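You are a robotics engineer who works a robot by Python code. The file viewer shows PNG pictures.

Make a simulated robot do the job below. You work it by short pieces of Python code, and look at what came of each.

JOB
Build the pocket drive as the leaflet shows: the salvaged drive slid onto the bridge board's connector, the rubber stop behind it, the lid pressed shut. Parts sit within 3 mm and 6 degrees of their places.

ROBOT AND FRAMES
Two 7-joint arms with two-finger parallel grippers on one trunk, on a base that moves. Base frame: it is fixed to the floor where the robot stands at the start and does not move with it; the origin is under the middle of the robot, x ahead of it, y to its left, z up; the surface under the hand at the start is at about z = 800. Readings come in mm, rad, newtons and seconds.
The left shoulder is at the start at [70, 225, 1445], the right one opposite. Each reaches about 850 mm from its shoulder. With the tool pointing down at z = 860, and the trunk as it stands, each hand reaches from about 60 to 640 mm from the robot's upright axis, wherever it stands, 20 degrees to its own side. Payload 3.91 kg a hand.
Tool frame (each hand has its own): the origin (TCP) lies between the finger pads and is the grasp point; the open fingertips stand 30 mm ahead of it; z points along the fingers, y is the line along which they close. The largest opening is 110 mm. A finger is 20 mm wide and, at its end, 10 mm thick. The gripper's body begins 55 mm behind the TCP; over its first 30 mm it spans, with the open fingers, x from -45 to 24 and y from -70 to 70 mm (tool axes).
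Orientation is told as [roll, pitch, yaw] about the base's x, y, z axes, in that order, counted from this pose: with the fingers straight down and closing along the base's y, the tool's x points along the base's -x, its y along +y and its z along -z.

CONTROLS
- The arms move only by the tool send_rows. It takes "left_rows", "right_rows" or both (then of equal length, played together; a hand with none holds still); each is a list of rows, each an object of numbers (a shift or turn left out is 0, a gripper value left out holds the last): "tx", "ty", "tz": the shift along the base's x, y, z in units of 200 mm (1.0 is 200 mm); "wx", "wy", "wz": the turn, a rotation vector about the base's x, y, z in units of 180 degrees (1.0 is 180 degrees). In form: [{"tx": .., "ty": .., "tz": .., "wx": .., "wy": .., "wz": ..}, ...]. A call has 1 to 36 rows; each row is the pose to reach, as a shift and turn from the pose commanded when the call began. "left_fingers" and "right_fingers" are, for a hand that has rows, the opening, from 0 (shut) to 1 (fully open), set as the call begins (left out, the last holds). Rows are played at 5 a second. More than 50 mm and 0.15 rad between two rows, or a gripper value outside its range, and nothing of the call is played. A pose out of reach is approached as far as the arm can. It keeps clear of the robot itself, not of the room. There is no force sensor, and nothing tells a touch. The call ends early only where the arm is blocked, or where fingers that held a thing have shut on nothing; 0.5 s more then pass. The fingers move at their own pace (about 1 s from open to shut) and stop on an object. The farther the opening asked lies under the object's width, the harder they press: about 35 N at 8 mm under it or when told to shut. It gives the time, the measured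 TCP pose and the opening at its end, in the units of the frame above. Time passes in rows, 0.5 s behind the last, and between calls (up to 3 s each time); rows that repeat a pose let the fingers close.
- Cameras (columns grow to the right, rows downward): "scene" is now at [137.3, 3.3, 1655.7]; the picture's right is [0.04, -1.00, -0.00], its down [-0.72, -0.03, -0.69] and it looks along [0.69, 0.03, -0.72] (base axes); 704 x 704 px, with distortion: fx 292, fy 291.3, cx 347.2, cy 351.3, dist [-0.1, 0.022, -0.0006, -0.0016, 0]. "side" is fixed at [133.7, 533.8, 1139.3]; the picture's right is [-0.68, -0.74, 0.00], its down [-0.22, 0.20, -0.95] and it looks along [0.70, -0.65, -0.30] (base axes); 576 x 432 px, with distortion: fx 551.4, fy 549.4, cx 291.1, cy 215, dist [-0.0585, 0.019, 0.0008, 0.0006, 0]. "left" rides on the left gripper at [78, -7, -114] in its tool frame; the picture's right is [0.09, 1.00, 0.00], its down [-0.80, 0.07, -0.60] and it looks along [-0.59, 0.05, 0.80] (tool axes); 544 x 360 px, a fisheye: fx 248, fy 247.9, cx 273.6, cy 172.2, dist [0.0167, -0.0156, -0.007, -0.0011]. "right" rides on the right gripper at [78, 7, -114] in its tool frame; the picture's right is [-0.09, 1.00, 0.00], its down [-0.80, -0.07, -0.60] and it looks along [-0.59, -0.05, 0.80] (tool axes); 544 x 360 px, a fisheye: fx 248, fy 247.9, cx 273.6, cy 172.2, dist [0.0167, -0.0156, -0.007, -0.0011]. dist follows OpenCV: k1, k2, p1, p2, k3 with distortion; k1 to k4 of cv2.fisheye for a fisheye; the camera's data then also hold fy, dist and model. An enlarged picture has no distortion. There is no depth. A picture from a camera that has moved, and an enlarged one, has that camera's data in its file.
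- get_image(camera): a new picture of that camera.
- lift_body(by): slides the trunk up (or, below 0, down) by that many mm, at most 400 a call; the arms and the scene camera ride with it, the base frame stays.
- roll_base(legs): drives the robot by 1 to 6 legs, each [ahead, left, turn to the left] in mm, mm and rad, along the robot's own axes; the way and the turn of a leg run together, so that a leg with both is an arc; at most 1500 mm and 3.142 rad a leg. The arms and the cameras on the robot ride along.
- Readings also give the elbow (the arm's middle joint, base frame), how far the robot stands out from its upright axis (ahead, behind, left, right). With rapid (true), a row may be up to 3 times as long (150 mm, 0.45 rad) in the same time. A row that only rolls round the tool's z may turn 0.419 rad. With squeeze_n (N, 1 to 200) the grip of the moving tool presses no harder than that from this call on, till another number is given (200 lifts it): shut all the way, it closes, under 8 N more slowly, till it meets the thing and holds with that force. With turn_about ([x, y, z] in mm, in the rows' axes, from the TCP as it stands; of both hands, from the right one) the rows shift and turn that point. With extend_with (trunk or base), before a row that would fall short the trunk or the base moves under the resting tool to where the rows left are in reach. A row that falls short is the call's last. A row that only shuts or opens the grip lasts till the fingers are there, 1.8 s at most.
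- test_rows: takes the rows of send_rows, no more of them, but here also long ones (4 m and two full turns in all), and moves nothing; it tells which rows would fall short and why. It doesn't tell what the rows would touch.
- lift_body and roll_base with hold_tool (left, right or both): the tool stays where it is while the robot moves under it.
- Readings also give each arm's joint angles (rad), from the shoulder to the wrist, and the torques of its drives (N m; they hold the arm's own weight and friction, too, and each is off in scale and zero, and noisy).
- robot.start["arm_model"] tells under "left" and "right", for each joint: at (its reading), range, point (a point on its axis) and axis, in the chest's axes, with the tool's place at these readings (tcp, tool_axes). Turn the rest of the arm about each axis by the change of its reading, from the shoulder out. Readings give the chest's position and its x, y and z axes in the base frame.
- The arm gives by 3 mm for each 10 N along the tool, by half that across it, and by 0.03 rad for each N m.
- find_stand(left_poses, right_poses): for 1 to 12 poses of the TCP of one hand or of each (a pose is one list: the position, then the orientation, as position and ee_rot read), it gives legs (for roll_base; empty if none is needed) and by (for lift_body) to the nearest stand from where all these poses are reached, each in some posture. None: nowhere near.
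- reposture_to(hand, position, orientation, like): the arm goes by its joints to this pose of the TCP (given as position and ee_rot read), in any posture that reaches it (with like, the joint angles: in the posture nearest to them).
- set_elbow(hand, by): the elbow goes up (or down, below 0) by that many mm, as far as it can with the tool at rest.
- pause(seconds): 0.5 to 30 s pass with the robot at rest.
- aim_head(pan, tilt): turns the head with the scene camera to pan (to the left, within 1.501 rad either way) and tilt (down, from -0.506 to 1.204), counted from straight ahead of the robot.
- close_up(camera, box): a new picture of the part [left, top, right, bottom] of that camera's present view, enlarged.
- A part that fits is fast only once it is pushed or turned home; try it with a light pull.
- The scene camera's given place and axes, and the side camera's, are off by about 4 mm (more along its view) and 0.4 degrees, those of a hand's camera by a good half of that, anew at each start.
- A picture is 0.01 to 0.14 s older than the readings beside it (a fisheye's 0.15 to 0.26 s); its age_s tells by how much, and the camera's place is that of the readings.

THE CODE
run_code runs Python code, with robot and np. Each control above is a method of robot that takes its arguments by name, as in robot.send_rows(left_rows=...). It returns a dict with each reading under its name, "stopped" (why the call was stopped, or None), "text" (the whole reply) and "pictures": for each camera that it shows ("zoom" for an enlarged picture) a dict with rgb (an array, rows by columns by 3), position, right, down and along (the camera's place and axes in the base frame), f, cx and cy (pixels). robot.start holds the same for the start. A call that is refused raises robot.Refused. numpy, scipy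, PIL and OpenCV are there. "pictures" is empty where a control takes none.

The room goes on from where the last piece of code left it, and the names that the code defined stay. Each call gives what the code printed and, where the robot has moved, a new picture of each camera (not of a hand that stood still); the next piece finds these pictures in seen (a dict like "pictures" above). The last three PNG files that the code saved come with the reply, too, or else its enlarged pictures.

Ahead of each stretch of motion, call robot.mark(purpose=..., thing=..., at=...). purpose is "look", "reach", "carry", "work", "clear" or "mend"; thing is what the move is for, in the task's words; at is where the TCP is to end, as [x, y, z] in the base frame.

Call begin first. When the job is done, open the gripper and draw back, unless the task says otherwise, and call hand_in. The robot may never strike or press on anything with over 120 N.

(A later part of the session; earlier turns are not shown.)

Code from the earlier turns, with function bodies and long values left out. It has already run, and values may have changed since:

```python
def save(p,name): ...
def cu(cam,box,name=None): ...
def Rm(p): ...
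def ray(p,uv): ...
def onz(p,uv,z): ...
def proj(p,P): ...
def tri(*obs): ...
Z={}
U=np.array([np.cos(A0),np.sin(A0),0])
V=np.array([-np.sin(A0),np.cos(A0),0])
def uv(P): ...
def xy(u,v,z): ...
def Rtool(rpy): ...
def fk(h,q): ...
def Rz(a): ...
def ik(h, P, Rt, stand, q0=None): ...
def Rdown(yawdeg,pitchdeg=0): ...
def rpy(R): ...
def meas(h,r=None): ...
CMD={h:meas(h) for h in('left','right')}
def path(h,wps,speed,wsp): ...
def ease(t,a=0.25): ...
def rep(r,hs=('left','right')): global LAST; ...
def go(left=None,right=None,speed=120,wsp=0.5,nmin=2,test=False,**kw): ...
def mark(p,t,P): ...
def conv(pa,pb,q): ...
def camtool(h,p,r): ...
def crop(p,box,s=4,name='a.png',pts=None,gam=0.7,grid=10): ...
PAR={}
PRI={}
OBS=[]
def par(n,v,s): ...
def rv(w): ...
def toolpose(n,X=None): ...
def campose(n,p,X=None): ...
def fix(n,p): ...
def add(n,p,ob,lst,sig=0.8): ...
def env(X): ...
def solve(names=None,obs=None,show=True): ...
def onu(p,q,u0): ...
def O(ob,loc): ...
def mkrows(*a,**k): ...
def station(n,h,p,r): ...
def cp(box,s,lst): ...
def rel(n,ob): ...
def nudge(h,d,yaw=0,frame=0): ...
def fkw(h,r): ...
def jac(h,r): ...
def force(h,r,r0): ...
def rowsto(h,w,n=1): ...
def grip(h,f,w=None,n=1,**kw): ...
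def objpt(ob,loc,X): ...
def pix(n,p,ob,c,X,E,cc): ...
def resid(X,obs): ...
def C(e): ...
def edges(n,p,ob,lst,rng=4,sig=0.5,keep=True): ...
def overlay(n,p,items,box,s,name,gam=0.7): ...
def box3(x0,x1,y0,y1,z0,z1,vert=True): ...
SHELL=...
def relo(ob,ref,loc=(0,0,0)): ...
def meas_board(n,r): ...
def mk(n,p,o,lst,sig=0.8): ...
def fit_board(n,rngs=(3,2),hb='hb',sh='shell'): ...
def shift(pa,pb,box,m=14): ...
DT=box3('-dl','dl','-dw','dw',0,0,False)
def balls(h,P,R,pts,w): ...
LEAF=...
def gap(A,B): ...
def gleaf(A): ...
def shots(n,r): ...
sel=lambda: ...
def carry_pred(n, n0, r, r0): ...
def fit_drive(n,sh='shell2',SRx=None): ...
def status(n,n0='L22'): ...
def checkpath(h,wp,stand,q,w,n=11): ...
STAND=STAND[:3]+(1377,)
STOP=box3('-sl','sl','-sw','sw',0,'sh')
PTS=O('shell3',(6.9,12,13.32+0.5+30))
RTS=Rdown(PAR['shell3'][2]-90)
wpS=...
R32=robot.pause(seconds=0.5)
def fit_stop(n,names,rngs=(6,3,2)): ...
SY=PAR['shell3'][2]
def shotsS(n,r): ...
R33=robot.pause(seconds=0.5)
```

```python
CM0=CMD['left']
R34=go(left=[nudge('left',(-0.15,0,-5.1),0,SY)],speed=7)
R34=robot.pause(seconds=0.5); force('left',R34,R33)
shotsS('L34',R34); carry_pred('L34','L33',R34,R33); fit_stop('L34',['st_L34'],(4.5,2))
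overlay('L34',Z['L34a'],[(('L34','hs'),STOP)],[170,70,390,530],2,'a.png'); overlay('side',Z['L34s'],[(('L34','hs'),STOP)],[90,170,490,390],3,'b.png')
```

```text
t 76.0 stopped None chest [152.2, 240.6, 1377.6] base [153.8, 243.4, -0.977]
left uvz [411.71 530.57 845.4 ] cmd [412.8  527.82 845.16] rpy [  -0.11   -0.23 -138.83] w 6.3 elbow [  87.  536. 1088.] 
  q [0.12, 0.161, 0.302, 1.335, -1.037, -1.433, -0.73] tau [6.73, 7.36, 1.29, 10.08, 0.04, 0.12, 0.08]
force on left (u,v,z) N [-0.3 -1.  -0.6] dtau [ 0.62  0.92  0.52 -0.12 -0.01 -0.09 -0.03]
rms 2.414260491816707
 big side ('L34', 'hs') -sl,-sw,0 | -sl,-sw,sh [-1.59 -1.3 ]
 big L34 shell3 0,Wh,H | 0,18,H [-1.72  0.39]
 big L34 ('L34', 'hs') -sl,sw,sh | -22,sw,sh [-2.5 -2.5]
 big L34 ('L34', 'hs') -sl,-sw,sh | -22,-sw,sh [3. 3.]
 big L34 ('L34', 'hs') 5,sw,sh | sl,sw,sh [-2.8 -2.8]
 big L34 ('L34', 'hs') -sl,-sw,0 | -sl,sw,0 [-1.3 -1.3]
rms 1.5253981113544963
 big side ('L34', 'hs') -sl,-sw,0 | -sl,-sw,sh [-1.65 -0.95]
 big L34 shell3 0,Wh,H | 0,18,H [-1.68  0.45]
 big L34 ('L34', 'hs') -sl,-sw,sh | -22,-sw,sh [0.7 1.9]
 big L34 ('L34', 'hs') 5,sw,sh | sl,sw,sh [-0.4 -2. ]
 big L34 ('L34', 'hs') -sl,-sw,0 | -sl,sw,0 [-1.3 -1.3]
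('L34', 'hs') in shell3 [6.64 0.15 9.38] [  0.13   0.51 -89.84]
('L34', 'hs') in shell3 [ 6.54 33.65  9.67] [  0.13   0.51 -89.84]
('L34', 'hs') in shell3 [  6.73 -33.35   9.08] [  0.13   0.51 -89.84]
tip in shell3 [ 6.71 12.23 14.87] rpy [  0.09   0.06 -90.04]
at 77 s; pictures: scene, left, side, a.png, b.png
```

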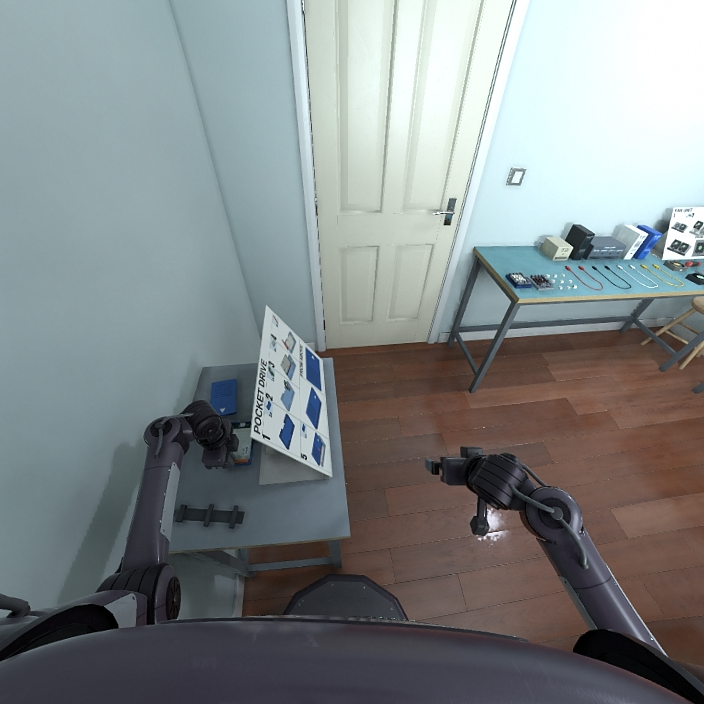

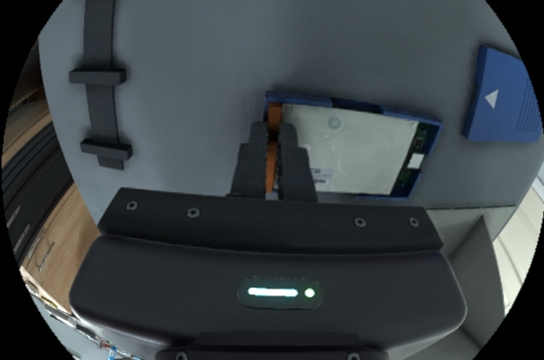

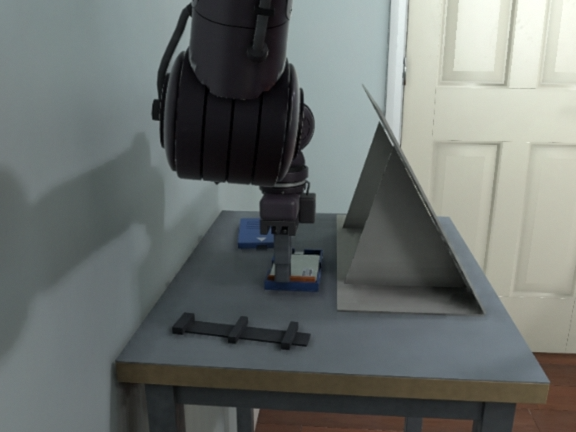

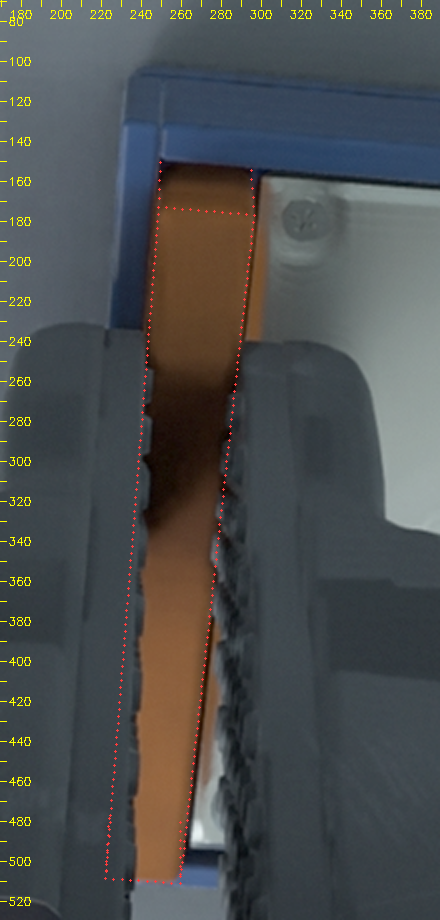

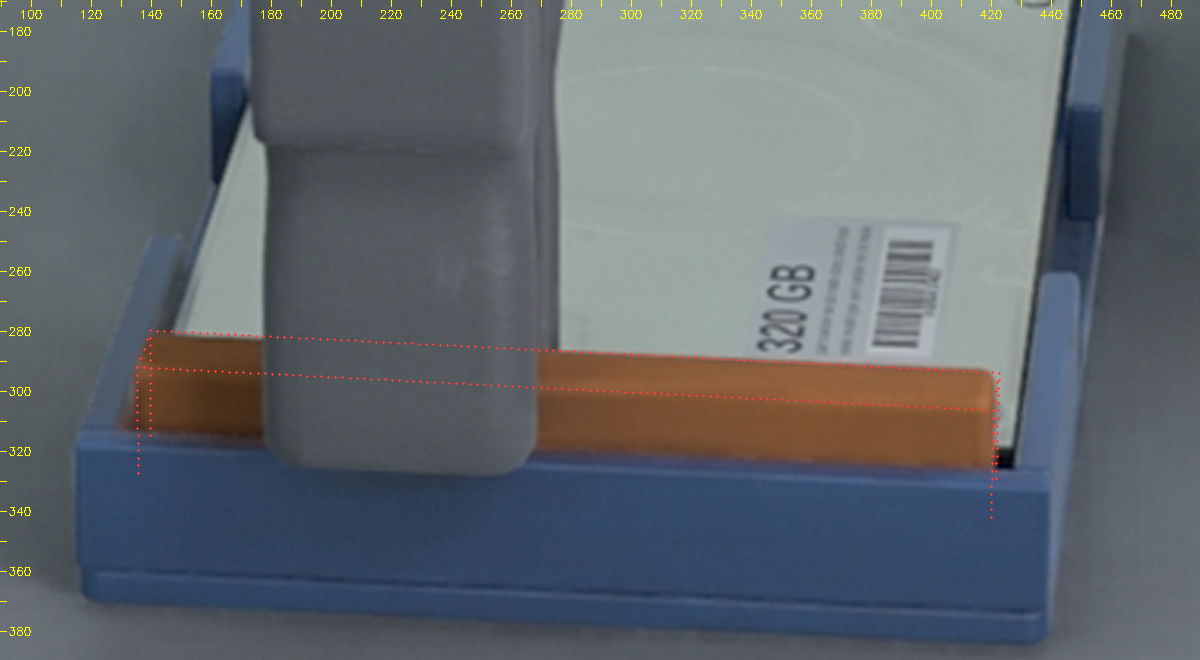

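```python
CM0=CMD['left']
R35=grip('left',0.125,nudge('left',(0,-0.2,-0.5),0,SY),n=2)
R35=robot.pause(seconds=0.5)
shotsS('L35',R35); carry_pred('L35','L34',R35,R34)
par('stop3',[*O('shell3',(6.8,0,2.73)),SY-90],[1,1,3,1])
overlay('L35',Z['L35a'],[('stop3',STOP)],[170,70,390,530],2,'a.png'); overlay('side',Z['L35s'],[('stop3',STOP[:4])],[90,170,490,390],3,'b.png')
```

```text
t 77.5 stopped None chest [152.1, 240.5, 1377.6] base [153.8, 243.4, -0.977]
left uvz [413.62 530.45 844.8 ] cmd [412.79 527.62 844.66] rpy [  -0.17   -0.11 -138.77] w 13.1 elbow [  87.  536. 1088.] 
  q [0.12, 0.162, 0.298, 1.332, -1.035, -1.431, -0.73] tau [6.73, 6.85, 1.56, 10.34, 0.0, 0.01, 0.12]
at 78 s; pictures: scene, left, side, a.png, b.png
```

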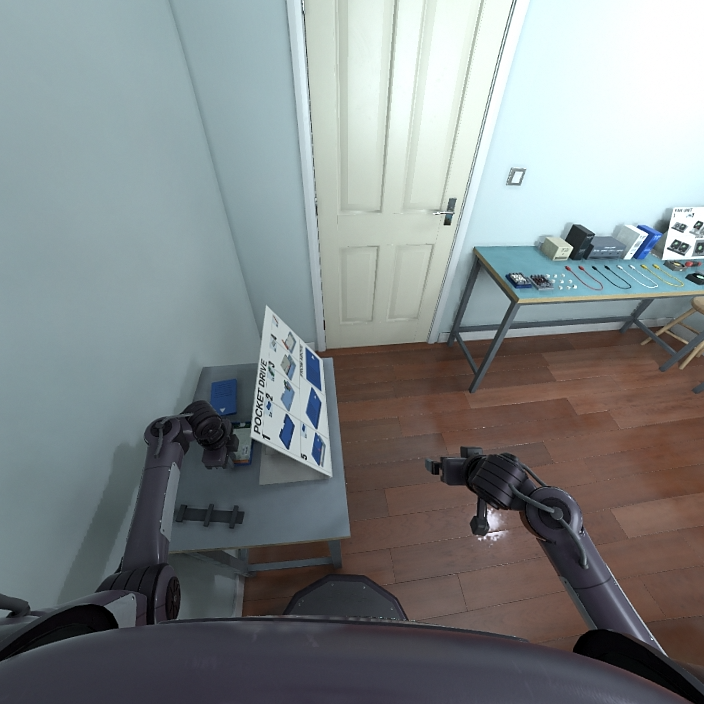

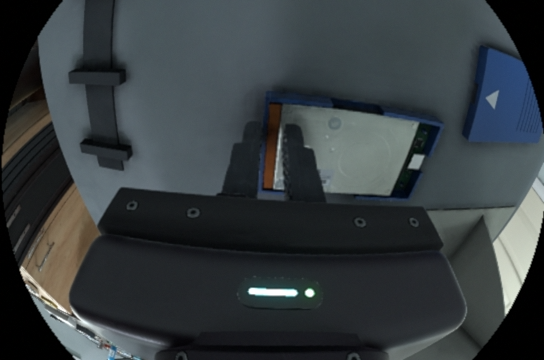

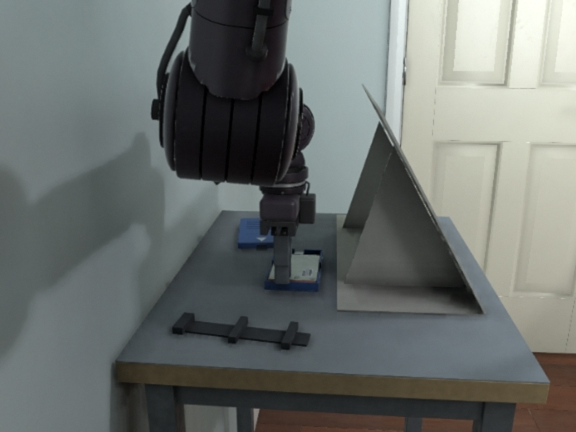

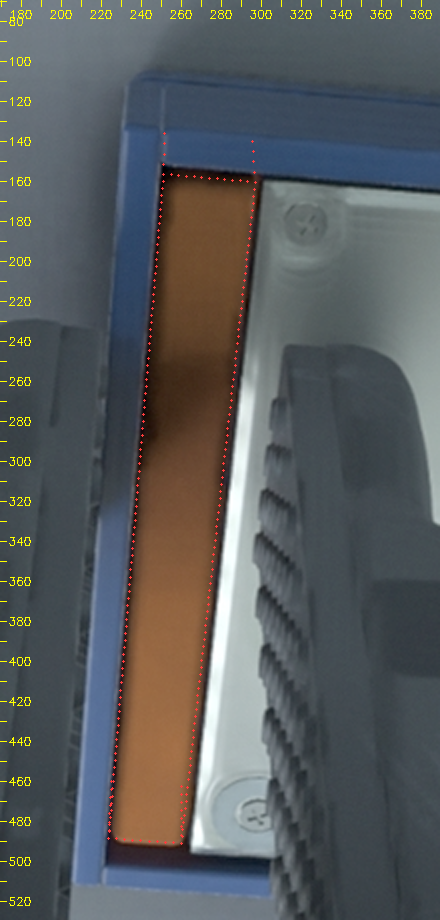

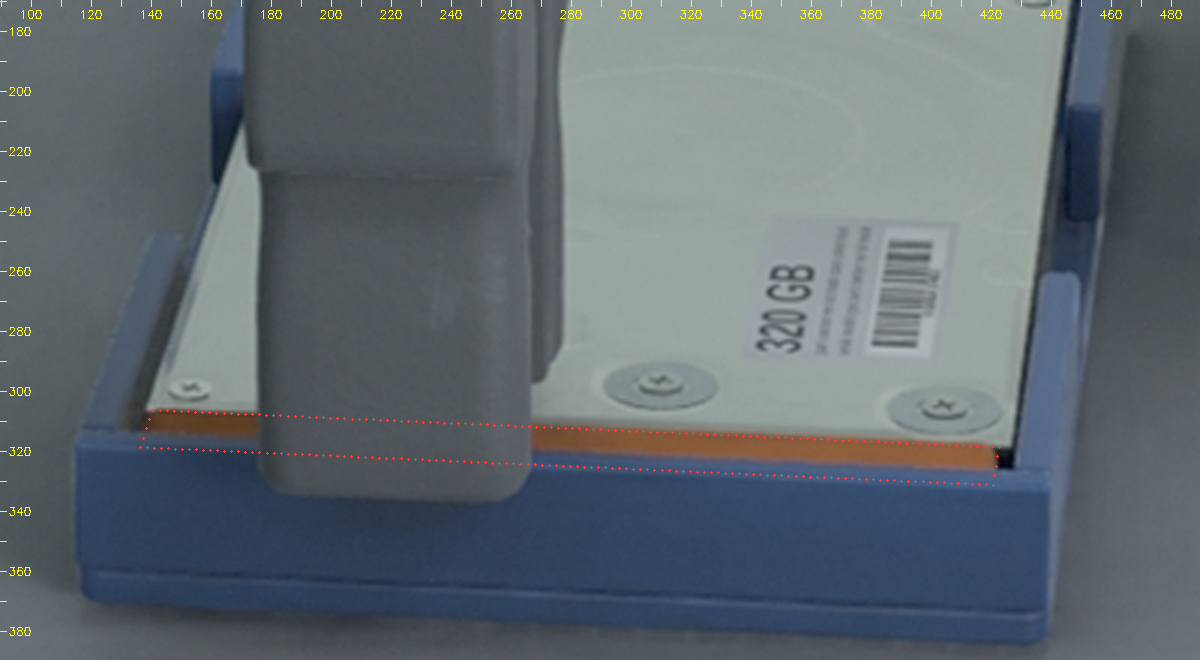

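```python
E=env(PAR); print(PAR['lid'],E['ll'],E['lw'],E['lh'],uv(O('lid',(0,0,0))))
LEAF=np.vstack([LEAF,[xy(682,v,z) for v,z in zip(np.linspace(447,385,22),np.linspace(805,1005,22))]])
LY=PAR['lid'][2]-180; TILT=20; GO=8
def tippose(tip,yaw): R=Rdown(yaw,-TILT); return (np.array(tip)-R@[0,0,30],R)
tipL=O('lid',(GO,0,1.5+3.4)); tipS=O('shell3',(E['L']/2+GO,0,4.7+4.9)); print(uv(tipL),uv(tipS))
P,R=CMD['left']
wpL=[(P+[0,0,20],R),(xy(450,535,880),Rdown(-112,-3)),(tippose(tipL+[0,0,42]-25*U-5*V,LY-8)),tippose(tipL+[0,0,17]-3*V,LY)]
checkpath('left',wpL+[tippose(tipL,LY)],STAND,R35['left_joint angles'],95)
wpC=[tippose(tipL+[0,0,25]-4*U,LY),tippose(xy(600,592,852),LY+20),tippose(xy(555,588,856),LY+85),tippose(xy(505,550,856),LY+145),tippose(tipS+[0,0,32],SY+180)]
sv=CMD['left']; CMD['left']=tippose(tipL,LY); q=ik('left',*CMD['left'],STAND,[0.6,0.2,0.25,0.5,0,-0.8,0])[0]; print('carry')
checkpath('left',wpC+[tippose(tipS,SY+180)],STAND,q,81,15); CMD['left']=sv
def longrows(h,wps):
    return [rowsto(h,w)[0] for w in wps]
print(robot.test_rows(left_rows=longrows('left',wpL+[tippose(tipL,LY)]+wpC+[tippose(tipS-[0,0,12],SY+180)]))['text'])
```

```text
[863.1  -72.82 140.07] 67.58890214667925 40.338691547144855 10.5647915665096 [633.7  590.47 802.24]
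[625.78 589.38 807.14] [477.77 516.18 811.84]
[413. 528. 845.] [ 0.12  0.15  0.29  1.34 -1.04 -1.44 -0.73] 0.0 leaf (62, 'j6') wall 53 elbow [  86.  534. 1083.]
[415. 528. 870.] [ 0.13  0.05  0.42  1.42 -1.06 -1.57 -0.71] 0.0 leaf (61, 'j6') wall 54 elbow [  88.  505. 1081.]
[432. 531. 878.] [ 0.17  0.04  0.44  1.4  -0.97 -1.58 -0.63] 0.0 leaf (68, 'j6') wall 53 elbow [  98.  500. 1083.]
[452. 536. 880.] [ 0.21  0.05  0.44  1.35 -0.86 -1.55 -0.53] 0.0 leaf (72, 'finger') wall 52 elbow [ 110.  503. 1086.]
[472. 542. 880.] [ 0.23  0.08  0.43  1.32 -0.75 -1.48 -0.44] 0.0 leaf (65, 'finger') wall 48 elbow [ 116.  509. 1088.]
[495. 552. 880.] [ 0.26  0.1   0.41  1.28 -0.64 -1.41 -0.36] 0.0 leaf (73, 'finger') wall 45 elbow [ 124.  514. 1091.]
[520. 562. 879.] [ 0.29  0.12  0.39  1.22 -0.52 -1.33 -0.28] 0.0 leaf (94, 'finger') wall 43 elbow [ 135.  519. 1096.]
[546. 572. 879.] [ 0.34  0.14  0.37  1.15 -0.39 -1.25 -0.2 ] 0.0 leaf (101, 'fore') wall 44 elbow [ 148.  523. 1102.]
[573. 581. 878.] [ 0.4   0.15  0.34  1.05 -0.26 -1.17 -0.11] 0.0 leaf (96, 'fore') wall 43 elbow [ 164.  523. 1110.]
[601. 585. 872.] [ 0.49  0.17  0.29  0.9  -0.11 -1.07 -0.03] 0.0 leaf (86, 'fore') wall 43 elbow [ 188.  523. 1124.]
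[616. 588. 835.] [ 0.63  0.19  0.24  0.58 -0.03 -0.89 -0.  ] 0.0 leaf (81, 'fore') wall 42 elbow [ 222.  525. 1149.]
carry
[616. 588. 835.] [ 0.63  0.19  0.25  0.58 -0.02 -0.89 -0.01] 0.0 leaf (81, 'fore') wall 42 elbow [ 222.  524. 1149.]
[606. 588. 870.] [ 0.52  0.15  0.25  0.86  0.06 -1.05  0.04] 0.0 leaf (74, 'fore') wall 46 elbow [ 196.  516. 1128.]
[591. 587. 880.] [ 0.47  0.13  0.19  0.96  0.25 -1.12  0.16] 0.0 leaf (58, 'fore') wall 56 elbow [ 183.  509. 1119.]
[582. 586. 882.] [ 0.48  0.12  0.11  0.96  0.44 -1.15  0.28] 0.0 leaf (37, 'j5') wall 64 elbow [ 186.  504. 1120.]
[575. 585. 883.] [ 0.52  0.11  0.05  0.9   0.61 -1.17  0.4 ] 0.0 leaf (17, 'j5') wall 72 elbow [ 195.  499. 1126.]
[568. 583. 884.] [ 0.58  0.1   0.01  0.81  0.76 -1.19  0.53] 0.0 leaf (2, 'j5') wall 83 elbow [ 209.  493. 1136.]
[562. 581. 884.] [ 0.66  0.08 -0.01  0.69  0.87 -1.21  0.68] 0.0 leaf (-10, 'j5') wall 95 elbow [ 226.  486. 1150.]
[555. 577. 884.] [ 0.74  0.07 -0.02  0.55  0.94 -1.22  0.85] 0.0 leaf (-17, 'j5') wall 102 elbow [ 243.  479. 1167.]
[547. 572. 884.] [ 0.82  0.06 -0.01  0.42  0.98 -1.24  1.05] 0.0 leaf (-20, 'j5') wall 97 elbow [ 258.  474. 1185.]
[538. 566. 884.] [ 0.88  0.06  0.    0.3   0.98 -1.27  1.28] 0.0 leaf (-20, 'j5') wall 94 elbow [ 270.  472. 1201.]
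[528. 559. 884.] [ 0.93  0.06  0.02  0.23  0.97 -1.32  1.5 ] 0.0 leaf (-17, 'j5') wall 93 elbow [ 278.  472. 1212.]
[518. 549. 884.] [ 0.95  0.06  0.06  0.19  0.98 -1.36  1.7 ] 0.0 leaf (-15, 'j5') wall 97 elbow [ 281.  472. 1217.]
[505. 535. 883.] [ 0.95  0.05  0.12  0.19  1.07 -1.39  1.83] 0.0 leaf (-19, 'j5') wall 102 elbow [ 281.  470. 1217.]
[489. 518. 876.] [ 0.92  0.02  0.2   0.23  1.17 -1.39  1.94] 0.0 leaf (-26, 'j5') wall 111 elbow [ 276.  465. 1209.]
[488. 516. 840.] [ 0.9   0.05  0.25  0.18  0.87 -1.34  2.28] 0.0 leaf (-12, 'j5') wall 110 elbow [ 272.  474. 1204.]
left hand would fall short: row 8, 9 (row 8: the arm is stretched; short by 14.0 mm and 2.269 rad; another posture of the arm reaches the last pose; with extend_with the robot looks for a place from which the rows are in reach)
at 78 s; pictures: scene, side
```

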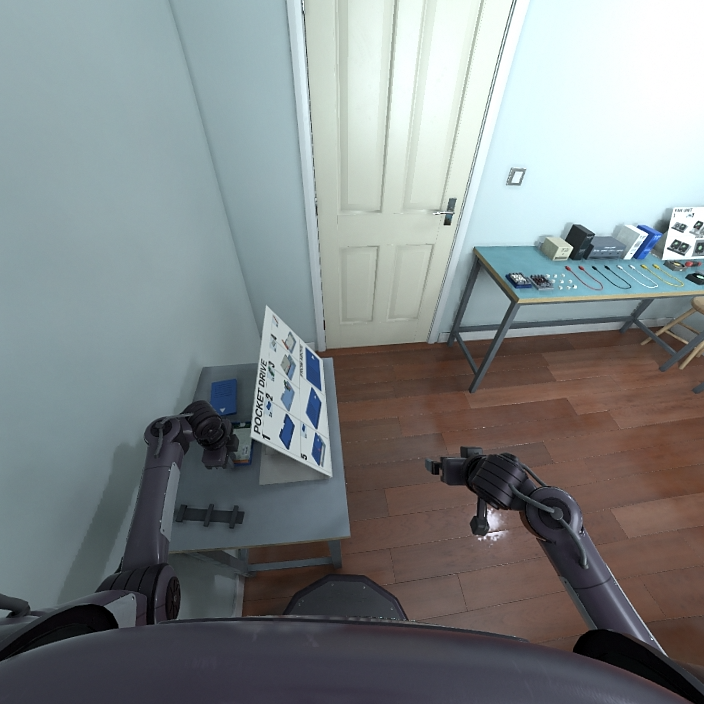

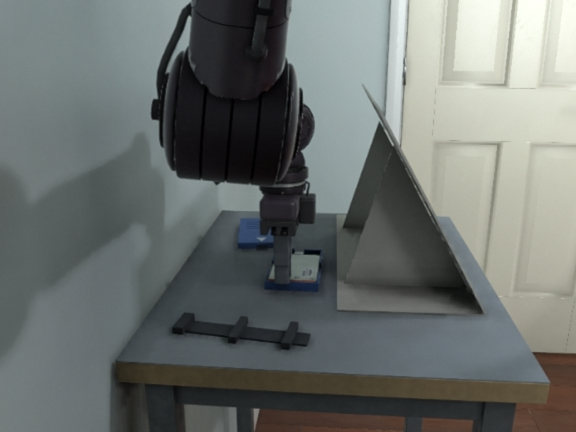

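```python
def lidplan():
    global tipL,tipS
    tipL=O('lid',(GO,0,1.5+10*np.sin(np.radians(TILT)))); tipS=O('shell3',(E['L']/2+GO,0,4.7+1.5+10*np.sin(np.radians(TILT))))
    P,R=CMD['left']
    wpL=[(P+[0,0,20],R),(xy(450,535,880),Rdown(-112,-3)),(tippose(tipL+[0,0,42]-25*U-5*V,LY-8)),tippose(tipL+[0,0,17]-3*V,LY)]
    wpC=[tippose(tipL+[0,0,26]-4*U,LY),tippose(xy(570,560,852),LY-15),tippose(xy(490,515,858),LY-60),tippose(xy(462,505,860),LY-100),tippose(xy(462,508,858),LY-145),tippose(tipS+[0,0,32],SY-180)]
    return wpL,wpC
for TILT,GO in ((20,4),(18,10),(16,18)):
    wpL,wpC=lidplan(); print(TILT,GO,robot.test_rows(left_rows=longrows('left',wpL+[tippose(tipL,LY)]+wpC+[tippose(tipS,SY-180),tippose(tipS-[0,0,12],SY-180)]))['text'])
TILT,GO=18,10; wpL,wpC=lidplan()
sv=CMD['left']; CMD['left']=tippose(tipL,LY); q=ik('left',*CMD['left'],STAND,[0.6,0.2,0.25,0.5,0,-0.8,0])[0]; print('carry')
checkpath('left',wpC+[tippose(tipS,SY+180)],STAND,q,81,15); CMD['left']=sv
# upright end pose, reached by turning on from where the hand is
P,R=CMD['left']; print(robot.test_rows(left_rows=longrows('left',[(P+[0,0,30],R),(xy(470,520,875),Rdown(-190)),(xy(485,517,870),Rdown(SY-180)),(xy(485,517,826),Rdown(SY-180))]))['text'])
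```

```text
20 4 every row is in reach
18 10 every row is in reach
16 18 every row is in reach
carry
[615. 588. 835.] [ 0.66  0.2   0.24  0.54 -0.02 -0.91 -0.01] 0.0 leaf (83, 'fore') wall 42 elbow [ 229.  525. 1156.]
[593. 579. 873.] [ 0.48  0.16  0.29  0.93 -0.12 -1.12 -0.05] 0.0 leaf (84, 'fore') wall 47 elbow [ 186.  521. 1122.]
[550. 555. 882.] [ 0.32  0.09  0.37  1.19 -0.31 -1.23 -0.14] 0.0 leaf (86, 'fore') wall 63 elbow [ 141.  509. 1098.]
[519. 540. 884.] [ 0.26  0.04  0.46  1.29 -0.52 -1.29 -0.27] 0.0 leaf (86, 'finger') wall 55 elbow [ 122.  497. 1090.]
[495. 527. 886.] [ 0.25 -0.01  0.56  1.33 -0.73 -1.36 -0.41] 0.0 leaf (60, 'finger') wall 46 elbow [ 117.  484. 1088.]
[481. 521. 887.] [ 0.29 -0.04  0.65  1.31 -0.92 -1.43 -0.55] 0.0 leaf (53, 'finger') wall 36 elbow [ 126.  477. 1092.]
[470. 517. 888.] [ 0.35 -0.05  0.74  1.25 -1.09 -1.53 -0.7 ] 0.0 leaf (58, 'finger') wall 27 elbow [ 141.  472. 1098.]
[463. 514. 888.] [ 0.42 -0.05  0.8   1.16 -1.22 -1.63 -0.86] 0.0 leaf (68, 'finger') wall 23 elbow [ 159.  471. 1106.]
[463. 514. 888.] [ 0.49 -0.01  0.83  1.04 -1.31 -1.71 -1.02] 0.0 leaf (79, 'finger') wall 20 elbow [ 179.  479. 1116.]
[465. 514. 888.] [ 0.55  0.04  0.8   0.91 -1.37 -1.76 -1.17] 0.0 leaf (84, 'finger') wall 20 elbow [ 196.  492. 1127.]
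[467. 514. 887.] [ 0.6   0.1   0.71  0.77 -1.39 -1.76 -1.33] 0.0 leaf (74, 'finger') wall 22 elbow [ 210.  507. 1138.]
[472. 515. 886.] [ 0.65  0.16  0.57  0.66 -1.36 -1.72 -1.53] 0.0 leaf (66, 'finger') wall 29 elbow [ 223.  521. 1150.]
[481. 515. 882.] [ 0.7   0.22  0.38  0.55 -1.26 -1.64 -1.8 ] 0.0 leaf (62, 'finger') wall 39 elbow [ 236.  532. 1164.]
[488. 516. 876.] [ 0.75  0.24  0.2   0.47 -1.15 -1.56 -2.08] 0.0 leaf (52, 'j6') wall 54 elbow [ 247.  535. 1176.]
[489. 516. 840.] [ 0.77  0.25  0.03  0.36 -0.9  -1.41 -2.37] 0.0 leaf (48, 'finger') wall 69 elbow [ 251.  533. 1181.]
every row is in reach
at 78 s; pictures: scene, side
```

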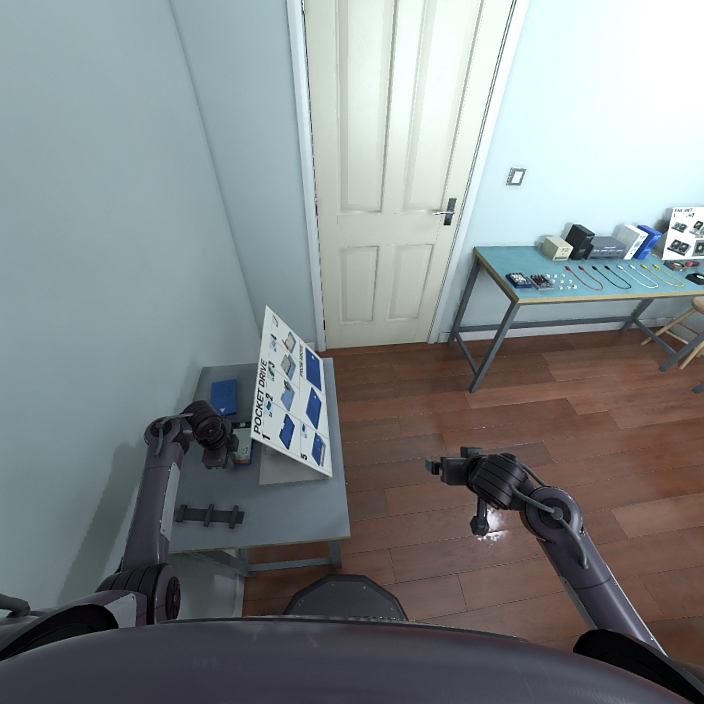

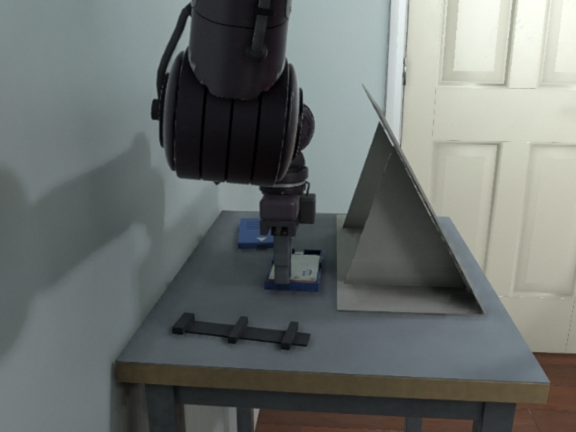

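```python
TILT,GO=19,6; wpL,_=lidplan()
def tp(tip,yaw,tilt): R=Rdown(yaw,-tilt); return (np.array(tip)-R@[0,0,30],R)
Pg,Rg=tippose(tipL,LY)
LIDPTS=np.array([Rg.T@(O('lid',(x,y,z))-Pg) for x in np.linspace(-68,68,9) for y in np.linspace(-40.5,40.5,7) for z in (0,10.5)])
def checkcarry(wp,q,n=15):
    T,fp,fr=path('left',wp,100,.5); q=np.array(q)
    for s in np.linspace(0,1,n):
        P,R=fp(s),fr(s).as_matrix(); q,e,pts=ik('left',P,R,STAND,q); B=balls('left',P,R,pts,81); Lp=P+LIDPTS@R.T
        print(uv(P).round(),q,round(e,1),'leaf',gleaf(B),'wall',min((round(699-b[0]@V-b[1]),b[2]) for b in B),'lid-leaf',gleaf([(x,0,'') for x in Lp])[0],'lid low',Lp[:,2].min().round())
def carrywp(): return [tp(tipL+[0,0,26]-4*U,LY,TILT),tp(xy(575,565,856),LY-15,16),tp(xy(515,535,864),LY-55,11),tp(xy(492,526,866),LY-100,10),tp(xy(484,523,862),LY-145,13),tp(tipS+[0,0,30]-2*V,SY-180,TILT)]
wpC=carrywp()
sv=CMD['left']; CMD['left']=(Pg,Rg); checkcarry(wpC+[tippose(tipS,SY-180)],ik('left',Pg,Rg,STAND,[0.6,0.2,0.25,0.5,0,-0.8,0])[0]); CMD['left']=sv
print(robot.test_rows(left_rows=longrows('left',wpL+[(Pg,Rg)]+wpC+[tippose(tipS,SY-180),tippose(tipS-[0,0,12],SY-180)]))['text'])
```

```text
[618. 588. 835.] [ 0.67  0.2   0.24  0.53 -0.02 -0.89 -0.01] 0.0 leaf (83, 'fore') wall (41, 'body') lid-leaf 108 lid low 802.0
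[596. 581. 875.] [ 0.5   0.17  0.29  0.91 -0.12 -1.13 -0.05] 0.0 leaf (85, 'fore') wall (46, 'body') lid-leaf 101 lid low 840.0
[556. 561. 887.] [ 0.37  0.12  0.35  1.14 -0.3  -1.27 -0.15] 0.0 leaf (87, 'fore') wall (60, 'j5') lid-leaf 87 lid low 848.0
[532. 549. 891.] [ 0.33  0.09  0.41  1.22 -0.48 -1.36 -0.28] 0.0 leaf (91, 'fore') wall (54, 'j5') lid-leaf 105 lid low 850.0
[515. 541. 893.] [ 0.33  0.07  0.46  1.23 -0.64 -1.43 -0.42] 0.0 leaf (83, 'finger') wall (47, 'j5') lid-leaf 95 lid low 849.0
[505. 537. 894.] [ 0.36  0.06  0.51  1.21 -0.79 -1.48 -0.57] 0.0 leaf (78, 'finger') wall (40, 'j5') lid-leaf 77 lid low 849.0
[498. 534. 895.] [ 0.39  0.06  0.55  1.17 -0.93 -1.53 -0.71] 0.0 leaf (81, 'finger') wall (32, 'j5') lid-leaf 54 lid low 850.0
[493. 532. 896.] [ 0.43  0.08  0.57  1.1  -1.05 -1.57 -0.86] 0.0 leaf (89, 'finger') wall (27, 'j5') lid-leaf 31 lid low 850.0
[491. 530. 895.] [ 0.48  0.1   0.57  1.01 -1.16 -1.6  -1.01] 0.0 leaf (97, 'j6') wall (22, 'j5') lid-leaf 28 lid low 850.0
[490. 529. 894.] [ 0.54  0.14  0.56  0.9  -1.25 -1.62 -1.16] 0.0 leaf (95, 'j6') wall (18, 'j5') lid-leaf 32 lid low 850.0
[490. 528. 892.] [ 0.59  0.18  0.51  0.78 -1.31 -1.62 -1.33] 0.0 leaf (91, 'j6') wall (18, 'j5') lid-leaf 30 lid low 850.0
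[488. 526. 890.] [ 0.65  0.22  0.43  0.66 -1.33 -1.61 -1.52] 0.0 leaf (82, 'j6') wall (23, 'j5') lid-leaf 18 lid low 849.0
[487. 520. 885.] [ 0.71  0.24  0.32  0.55 -1.29 -1.59 -1.75] 0.0 leaf (67, 'j6') wall (36, 'j5') lid-leaf 21 lid low 847.0
[486. 515. 876.] [ 0.76  0.25  0.18  0.45 -1.2  -1.55 -2.03] 0.0 leaf (50, 'j6') wall (54, 'j5') lid-leaf 33 lid low 841.0
[486. 516. 840.] [ 0.79  0.25  0.02  0.33 -0.91 -1.41 -2.35] 0.0 leaf (45, 'finger') wall (69, 'j5') lid-leaf 30 lid low 807.0
every row is in reach
at 78 s; pictures: scene, side
```

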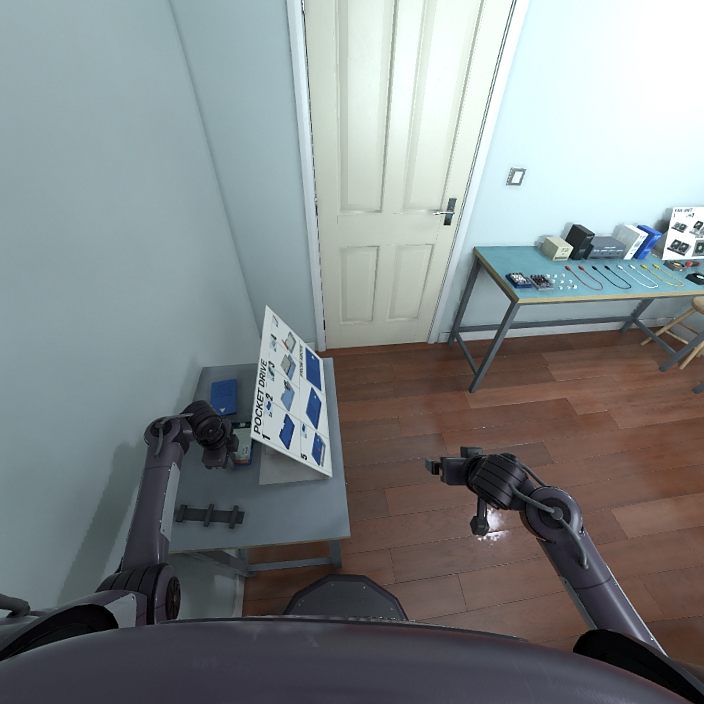

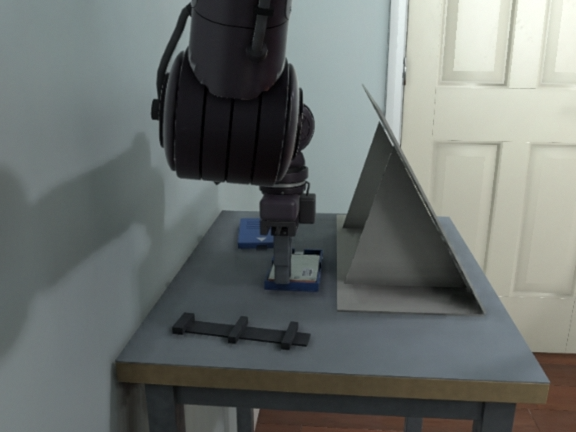

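```python
mark('reach','lid',Pg)
R36=go(left=wpL,speed=95,wsp=0.52,left_fingers=0.87)
R36=robot.pause(seconds=0.5)
def shotsL(n,r,sbox):
    Z[n+'a']=cu('left',[150,5,400,215]); Z[n+'s']=cu('side',sbox)
    station(n,'left',Z[n+'a'],r); PRI['st_'+n]=(np.array([1.5,4,1.6,0,0,7.5]),np.array([3,3,1.2,1.5,1.5,3])); PAR['st_'+n]=PRI['st_'+n][0].copy()
shotsL('L36',R36,[215,195,311,267])
LID=box3('-ll','ll','-lw','lw',0,'lh')
overlay('L36',Z['L36a'],[('lid',LID)],[20,60,540,500],2,'a.png'); crop(Z['L36s'],[60,100,520,360],2,'b.png')
Z['s36']=cu('side',[245,228,341,300]); crop(Z['s36'],[90,100,490,390],3,'c.png')
```

```text
t 82.9 stopped None chest [152.5, 240.7, 1377.0] base [153.8, 243.4, -0.977]
left uvz [616.39 588.22 851.  ] cmd [618.09 585.31 852.36] rpy [ -0.17 -19.14 -39.53] w 96.0 elbow [ 217.  524. 1146.] 
  q [0.618, 0.199, 0.25, 0.651, -0.045, -0.956, 0.016] tau [12.19, 6.27, -0.08, 11.12, 0.04, 0.7, 0.05]
at 83 s; pictures: scene, left, side, a.png, b.png, c.png
```

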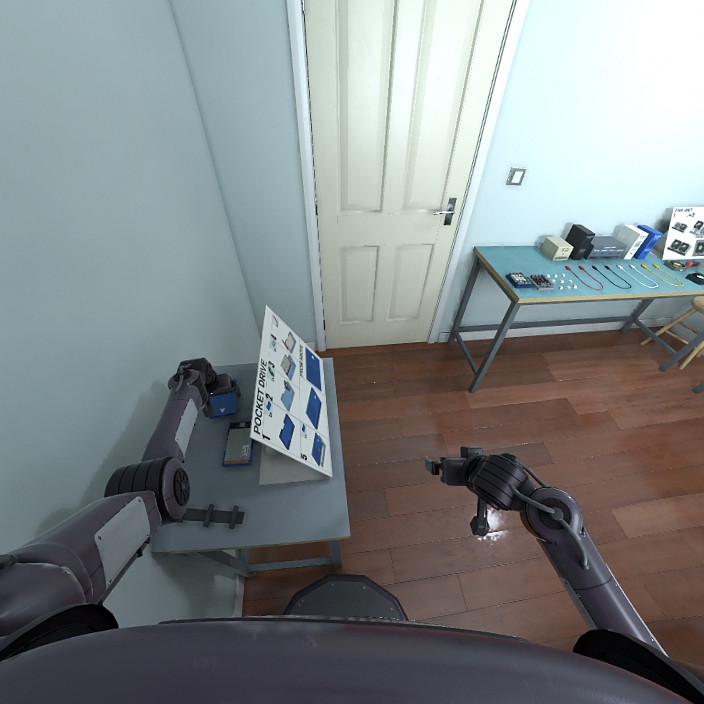

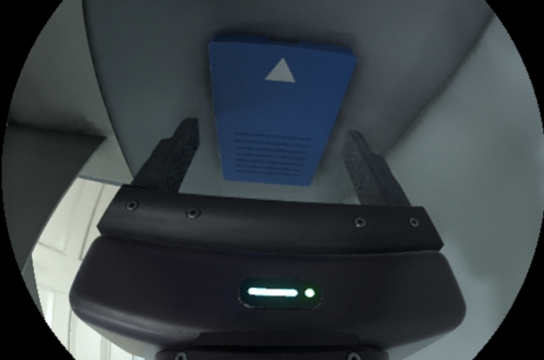

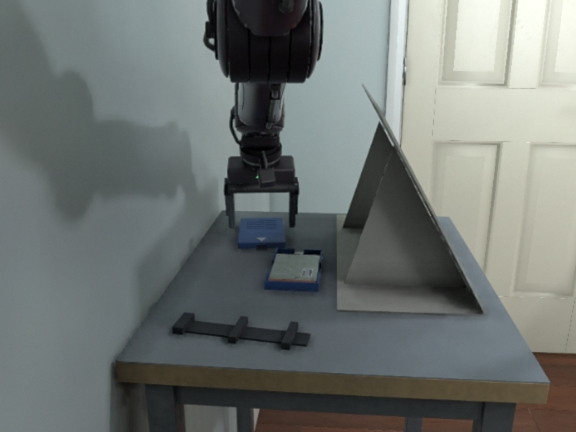

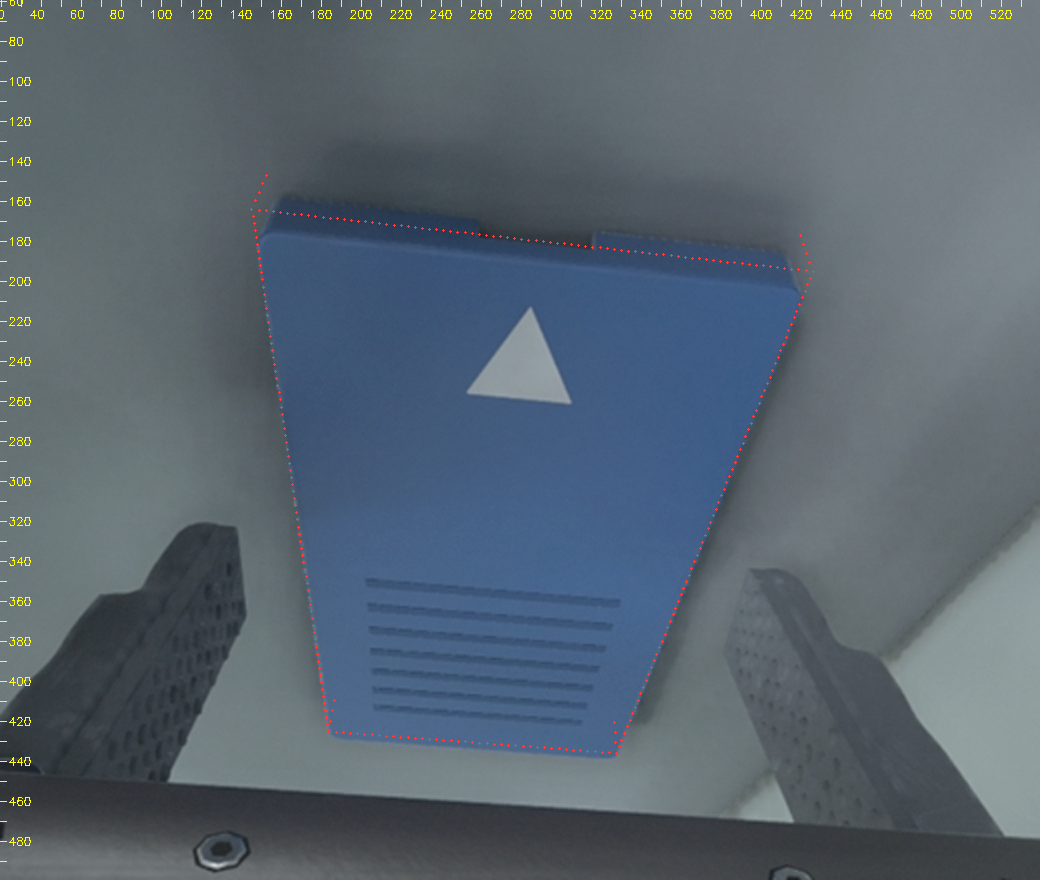

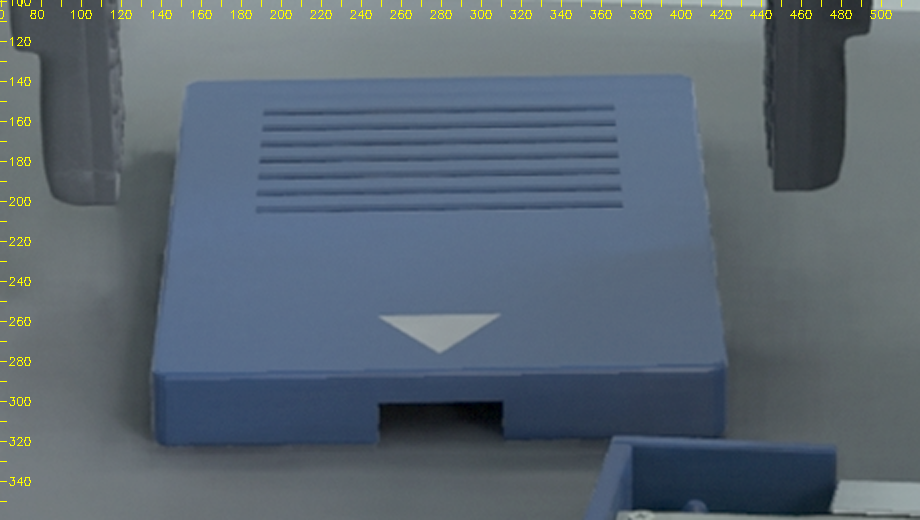

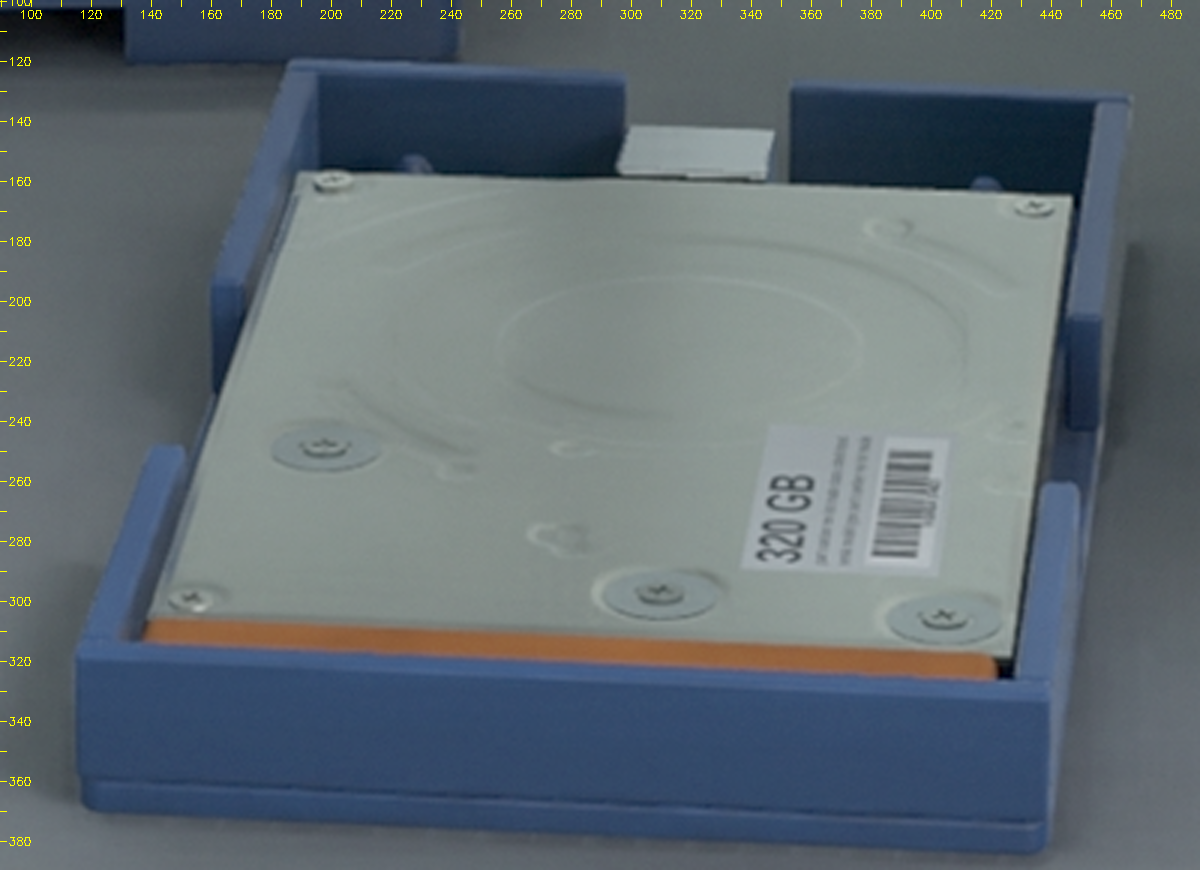

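```python
add('L36',Z['L36a'],'lid',cp([20,60],2,[('*par0,lh',(531,305)),('*par2,lh',(465,393)),('*par1,lh',(572,405)),('ll,lw,lh',(258,232)),('ll,-lw,lh',(802,291)),('-ll,lw,lh',(331,738)),('-ll,-lw,lh',(616,758)),('ll,gn,0',(478,218)),('ll,-gn,0',(595,231))]),0.7)
add('side',Z['L36s'],'L36',cp([60,100],2,[('fw,48.7,tip',(118,206)),('fw,-48.7,tip',(773,191))]),0.8)
add('L32',Z['L32lid'],'lid',[('*par0,lh',(277,454)),('*par1,lh',(318,433)),('*par2,lh',(296,468)),('ll,lw,lh',(228,521)),('-ll,lw,lh',(452,509))],1)
LS=lambda:[o for o in OBS if o[2] in('lid','L36')]
NM=['st_L36','lid','ll','lw','lh','par0','par1','par2','gn','gh']
solve(NM,LS(),show=False)
LT=[('ll,lw,lh','-ll,lw,lh'),('ll,-lw,lh','-ll,-lw,lh'),('-ll,lw,lh','-ll,-lw,lh')]
AR=[('*par0,lh','*par1,lh'),('*par0,lh','*par2,lh'),('*par2,lh','*par1,lh')]
LF=[('ll,gn,0','ll,lw,0'),('ll,-gn,0','ll,-lw,0')]
edges('L36',Z['L36a'],'lid',LT+AR+LF,rng=2,sig=.3); edges('side',Z['L36s'],'lid',LT+AR+LF[1:],rng=2,sig=.4); edges('L32',Z['L32lid'],'lid',[LT[0],LT[2]]+AR,rng=2,sig=.5)
solve(NM,LS()); rel('L36','lid')
```

```text
rms 0.6931590793344152
rms 0.853480376113992
 big L36 lid ll,lw,lh [-2.08 -0.19]
 big L36 lid ll,-lw,lh [ 2.31 -0.13]
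 big side L36 fw,48.7,tip [-2.32 -0.54]
st_L36 [-1.07  6.21  1.73  0.62  0.46  7.47] +-[0.15 0.14 0.16 1.3  1.27 1.49]; lid [862.71 -72.26 140.18] +-[0.14 0.12 0.07]; ll [67.54] +-[0.12]; lw [40.47] +-[0.05]; lh [10.93] +-[0.08]; par0 [60.96 -0.14] +-[0.17 0.11]; par1 [44.86 -9.08] +-[0.16 0.14]; par2 [44.89  8.92] +-[0.16 0.13]; gn [8.97] +-[0.14]; gh [6.02] +-[0.26]
tip in lid [10.02  0.84 23.01] rpy [  -0.14  -19.16 -179.78]
at 83 s; pictures: none, as the robot has not moved
```

```python
R37=go(left=[nudge('left',(-3,-0.8,-17.4),-0.2,PAR['lid'][2])],speed=25)
force('left',R37,R36)
R38=grip('left',0.0,n=2,squeeze_n=35)
force('left',R38,R36)
shotsL('L38',R38,[215,195,311,267])
crop(Z['L38a'],[20,60,540,500],2,'a.png'); crop(Z['L38s'],[60,100,520,360],2,'b.png')
GO=7; tipS=O('shell3',(E['L']/2+GO,0,4.5+5))
P,R=CMD['left']; Pg,Rg=tippose(O('lid',(7,0,5)),PAR['lid'][2]-180)
LIDPTS=np.array([Rg.T@(O('lid',(x,y,z))-Pg) for x in np.linspace(-68,68,9) for y in np.linspace(-40.5,40.5,7) for z in (0,10.5)])
wpC=[(P+[0,0,28]-4*U,R),tp(xy(578,560,858),LY-15,16),tp(xy(522,527,866),LY-55,10),tp(xy(502,517,868),LY-100,8),tp(xy(492,519,864),LY-145,12),tp(tipS+[0,0,26]-3*V,SY-180,TILT)]
checkcarry(wpC,R38['left_joint angles'],12)
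go(left=wpC,test=True)
```

```text
t 84.4 stopped None chest [152.7, 240.4, 1377.0] base [153.8, 243.4, -0.977]
left uvz [621.04 590.08 832.4 ] cmd [620.95 586.52 834.96] rpy [ -0.17 -19.14 -39.53] w 96.0 elbow [ 233.  528. 1166.] 
  q [0.691, 0.216, 0.236, 0.482, -0.038, -0.86, 0.007] tau [11.49, 7.02, 0.08, 11.06, -0.05, 0.35, 0.09]
force on left (u,v,z) N [ 0.6  0.2 -0.4] dtau [ 0.02  0.08 -0.5  -0.25 -0.04 -0.1  -0.02]
t 86.0 stopped None chest [152.6, 240.6, 1377.0] base [153.8, 243.4, -0.977]
left uvz [619.68 590.37 834.7 ] cmd [620.95 586.52 834.96] rpy [ -0.23 -19.02 -39.59] w 81.5 elbow [ 233.  528. 1166.] 
  q [0.691, 0.215, 0.234, 0.485, -0.037, -0.869, 0.007] tau [12.11, 6.93, 0.74, 10.55, -0.1, 0.61, 0.04]
force on left (u,v,z) N [-1.1  0.1  0.9] dtau [ 0.64 -0.01  0.16 -0.76 -0.09  0.16 -0.07]
[621. 587. 835.] [ 0.69  0.21  0.22  0.49 -0.03 -0.87  0.01] 0.0 leaf (84, 'fore') wall (43, 'body') lid-leaf 106 lid low 802.0
[590. 572. 881.] [ 0.47  0.16  0.28  0.97 -0.17 -1.17 -0.03] 0.0 leaf (86, 'fore') wall (53, 'body') lid-leaf 92 lid low 845.0
[550. 550. 891.] [ 0.36  0.11  0.35  1.16 -0.38 -1.31 -0.17] 0.0 leaf (86, 'fore') wall (62, 'j5') lid-leaf 84 lid low 850.0
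[527. 536. 894.] [ 0.35  0.09  0.41  1.2  -0.58 -1.4  -0.33] 0.0 leaf (88, 'finger') wall (57, 'j5') lid-leaf 99 lid low 850.0
[515. 528. 896.] [ 0.38  0.08  0.45  1.18 -0.76 -1.47 -0.5 ] 0.0 leaf (75, 'finger') wall (50, 'j5') lid-leaf 82 lid low 849.0
[507. 523. 897.] [ 0.41  0.09  0.47  1.13 -0.92 -1.52 -0.67] 0.0 leaf (76, 'finger') wall (44, 'j5') lid-leaf 58 lid low 849.0
[502. 521. 898.] [ 0.46  0.11  0.47  1.05 -1.07 -1.55 -0.84] 0.0 leaf (81, 'j6') wall (39, 'j5') lid-leaf 31 lid low 849.0
[500. 522. 897.] [ 0.53  0.14  0.49  0.93 -1.21 -1.57 -1.03] 0.0 leaf (84, 'j6') wall (29, 'j5') lid-leaf 28 lid low 850.0
[497. 523. 895.] [ 0.6   0.19  0.45  0.79 -1.3  -1.57 -1.24] 0.0 leaf (84, 'j6') wall (23, 'j5') lid-leaf 31 lid low 850.0
[496. 523. 891.] [ 0.67  0.24  0.36  0.64 -1.31 -1.55 -1.5 ] 0.0 leaf (78, 'j6') wall (26, 'j5') lid-leaf 23 lid low 849.0
[492. 519. 881.] [ 0.74  0.26  0.22  0.49 -1.24 -1.52 -1.82] 0.0 leaf (63, 'j6') wall (40, 'j5') lid-leaf 22 lid low 843.0
[487. 513. 866.] [ 0.8   0.26  0.07  0.38 -1.12 -1.48 -2.17] 0.0 leaf (44, 'j6') wall (63, 'j5') lid-leaf 34 lid low 833.0
every row is in reach
at 86 s; pictures: scene, left, side, a.png, b.png
```

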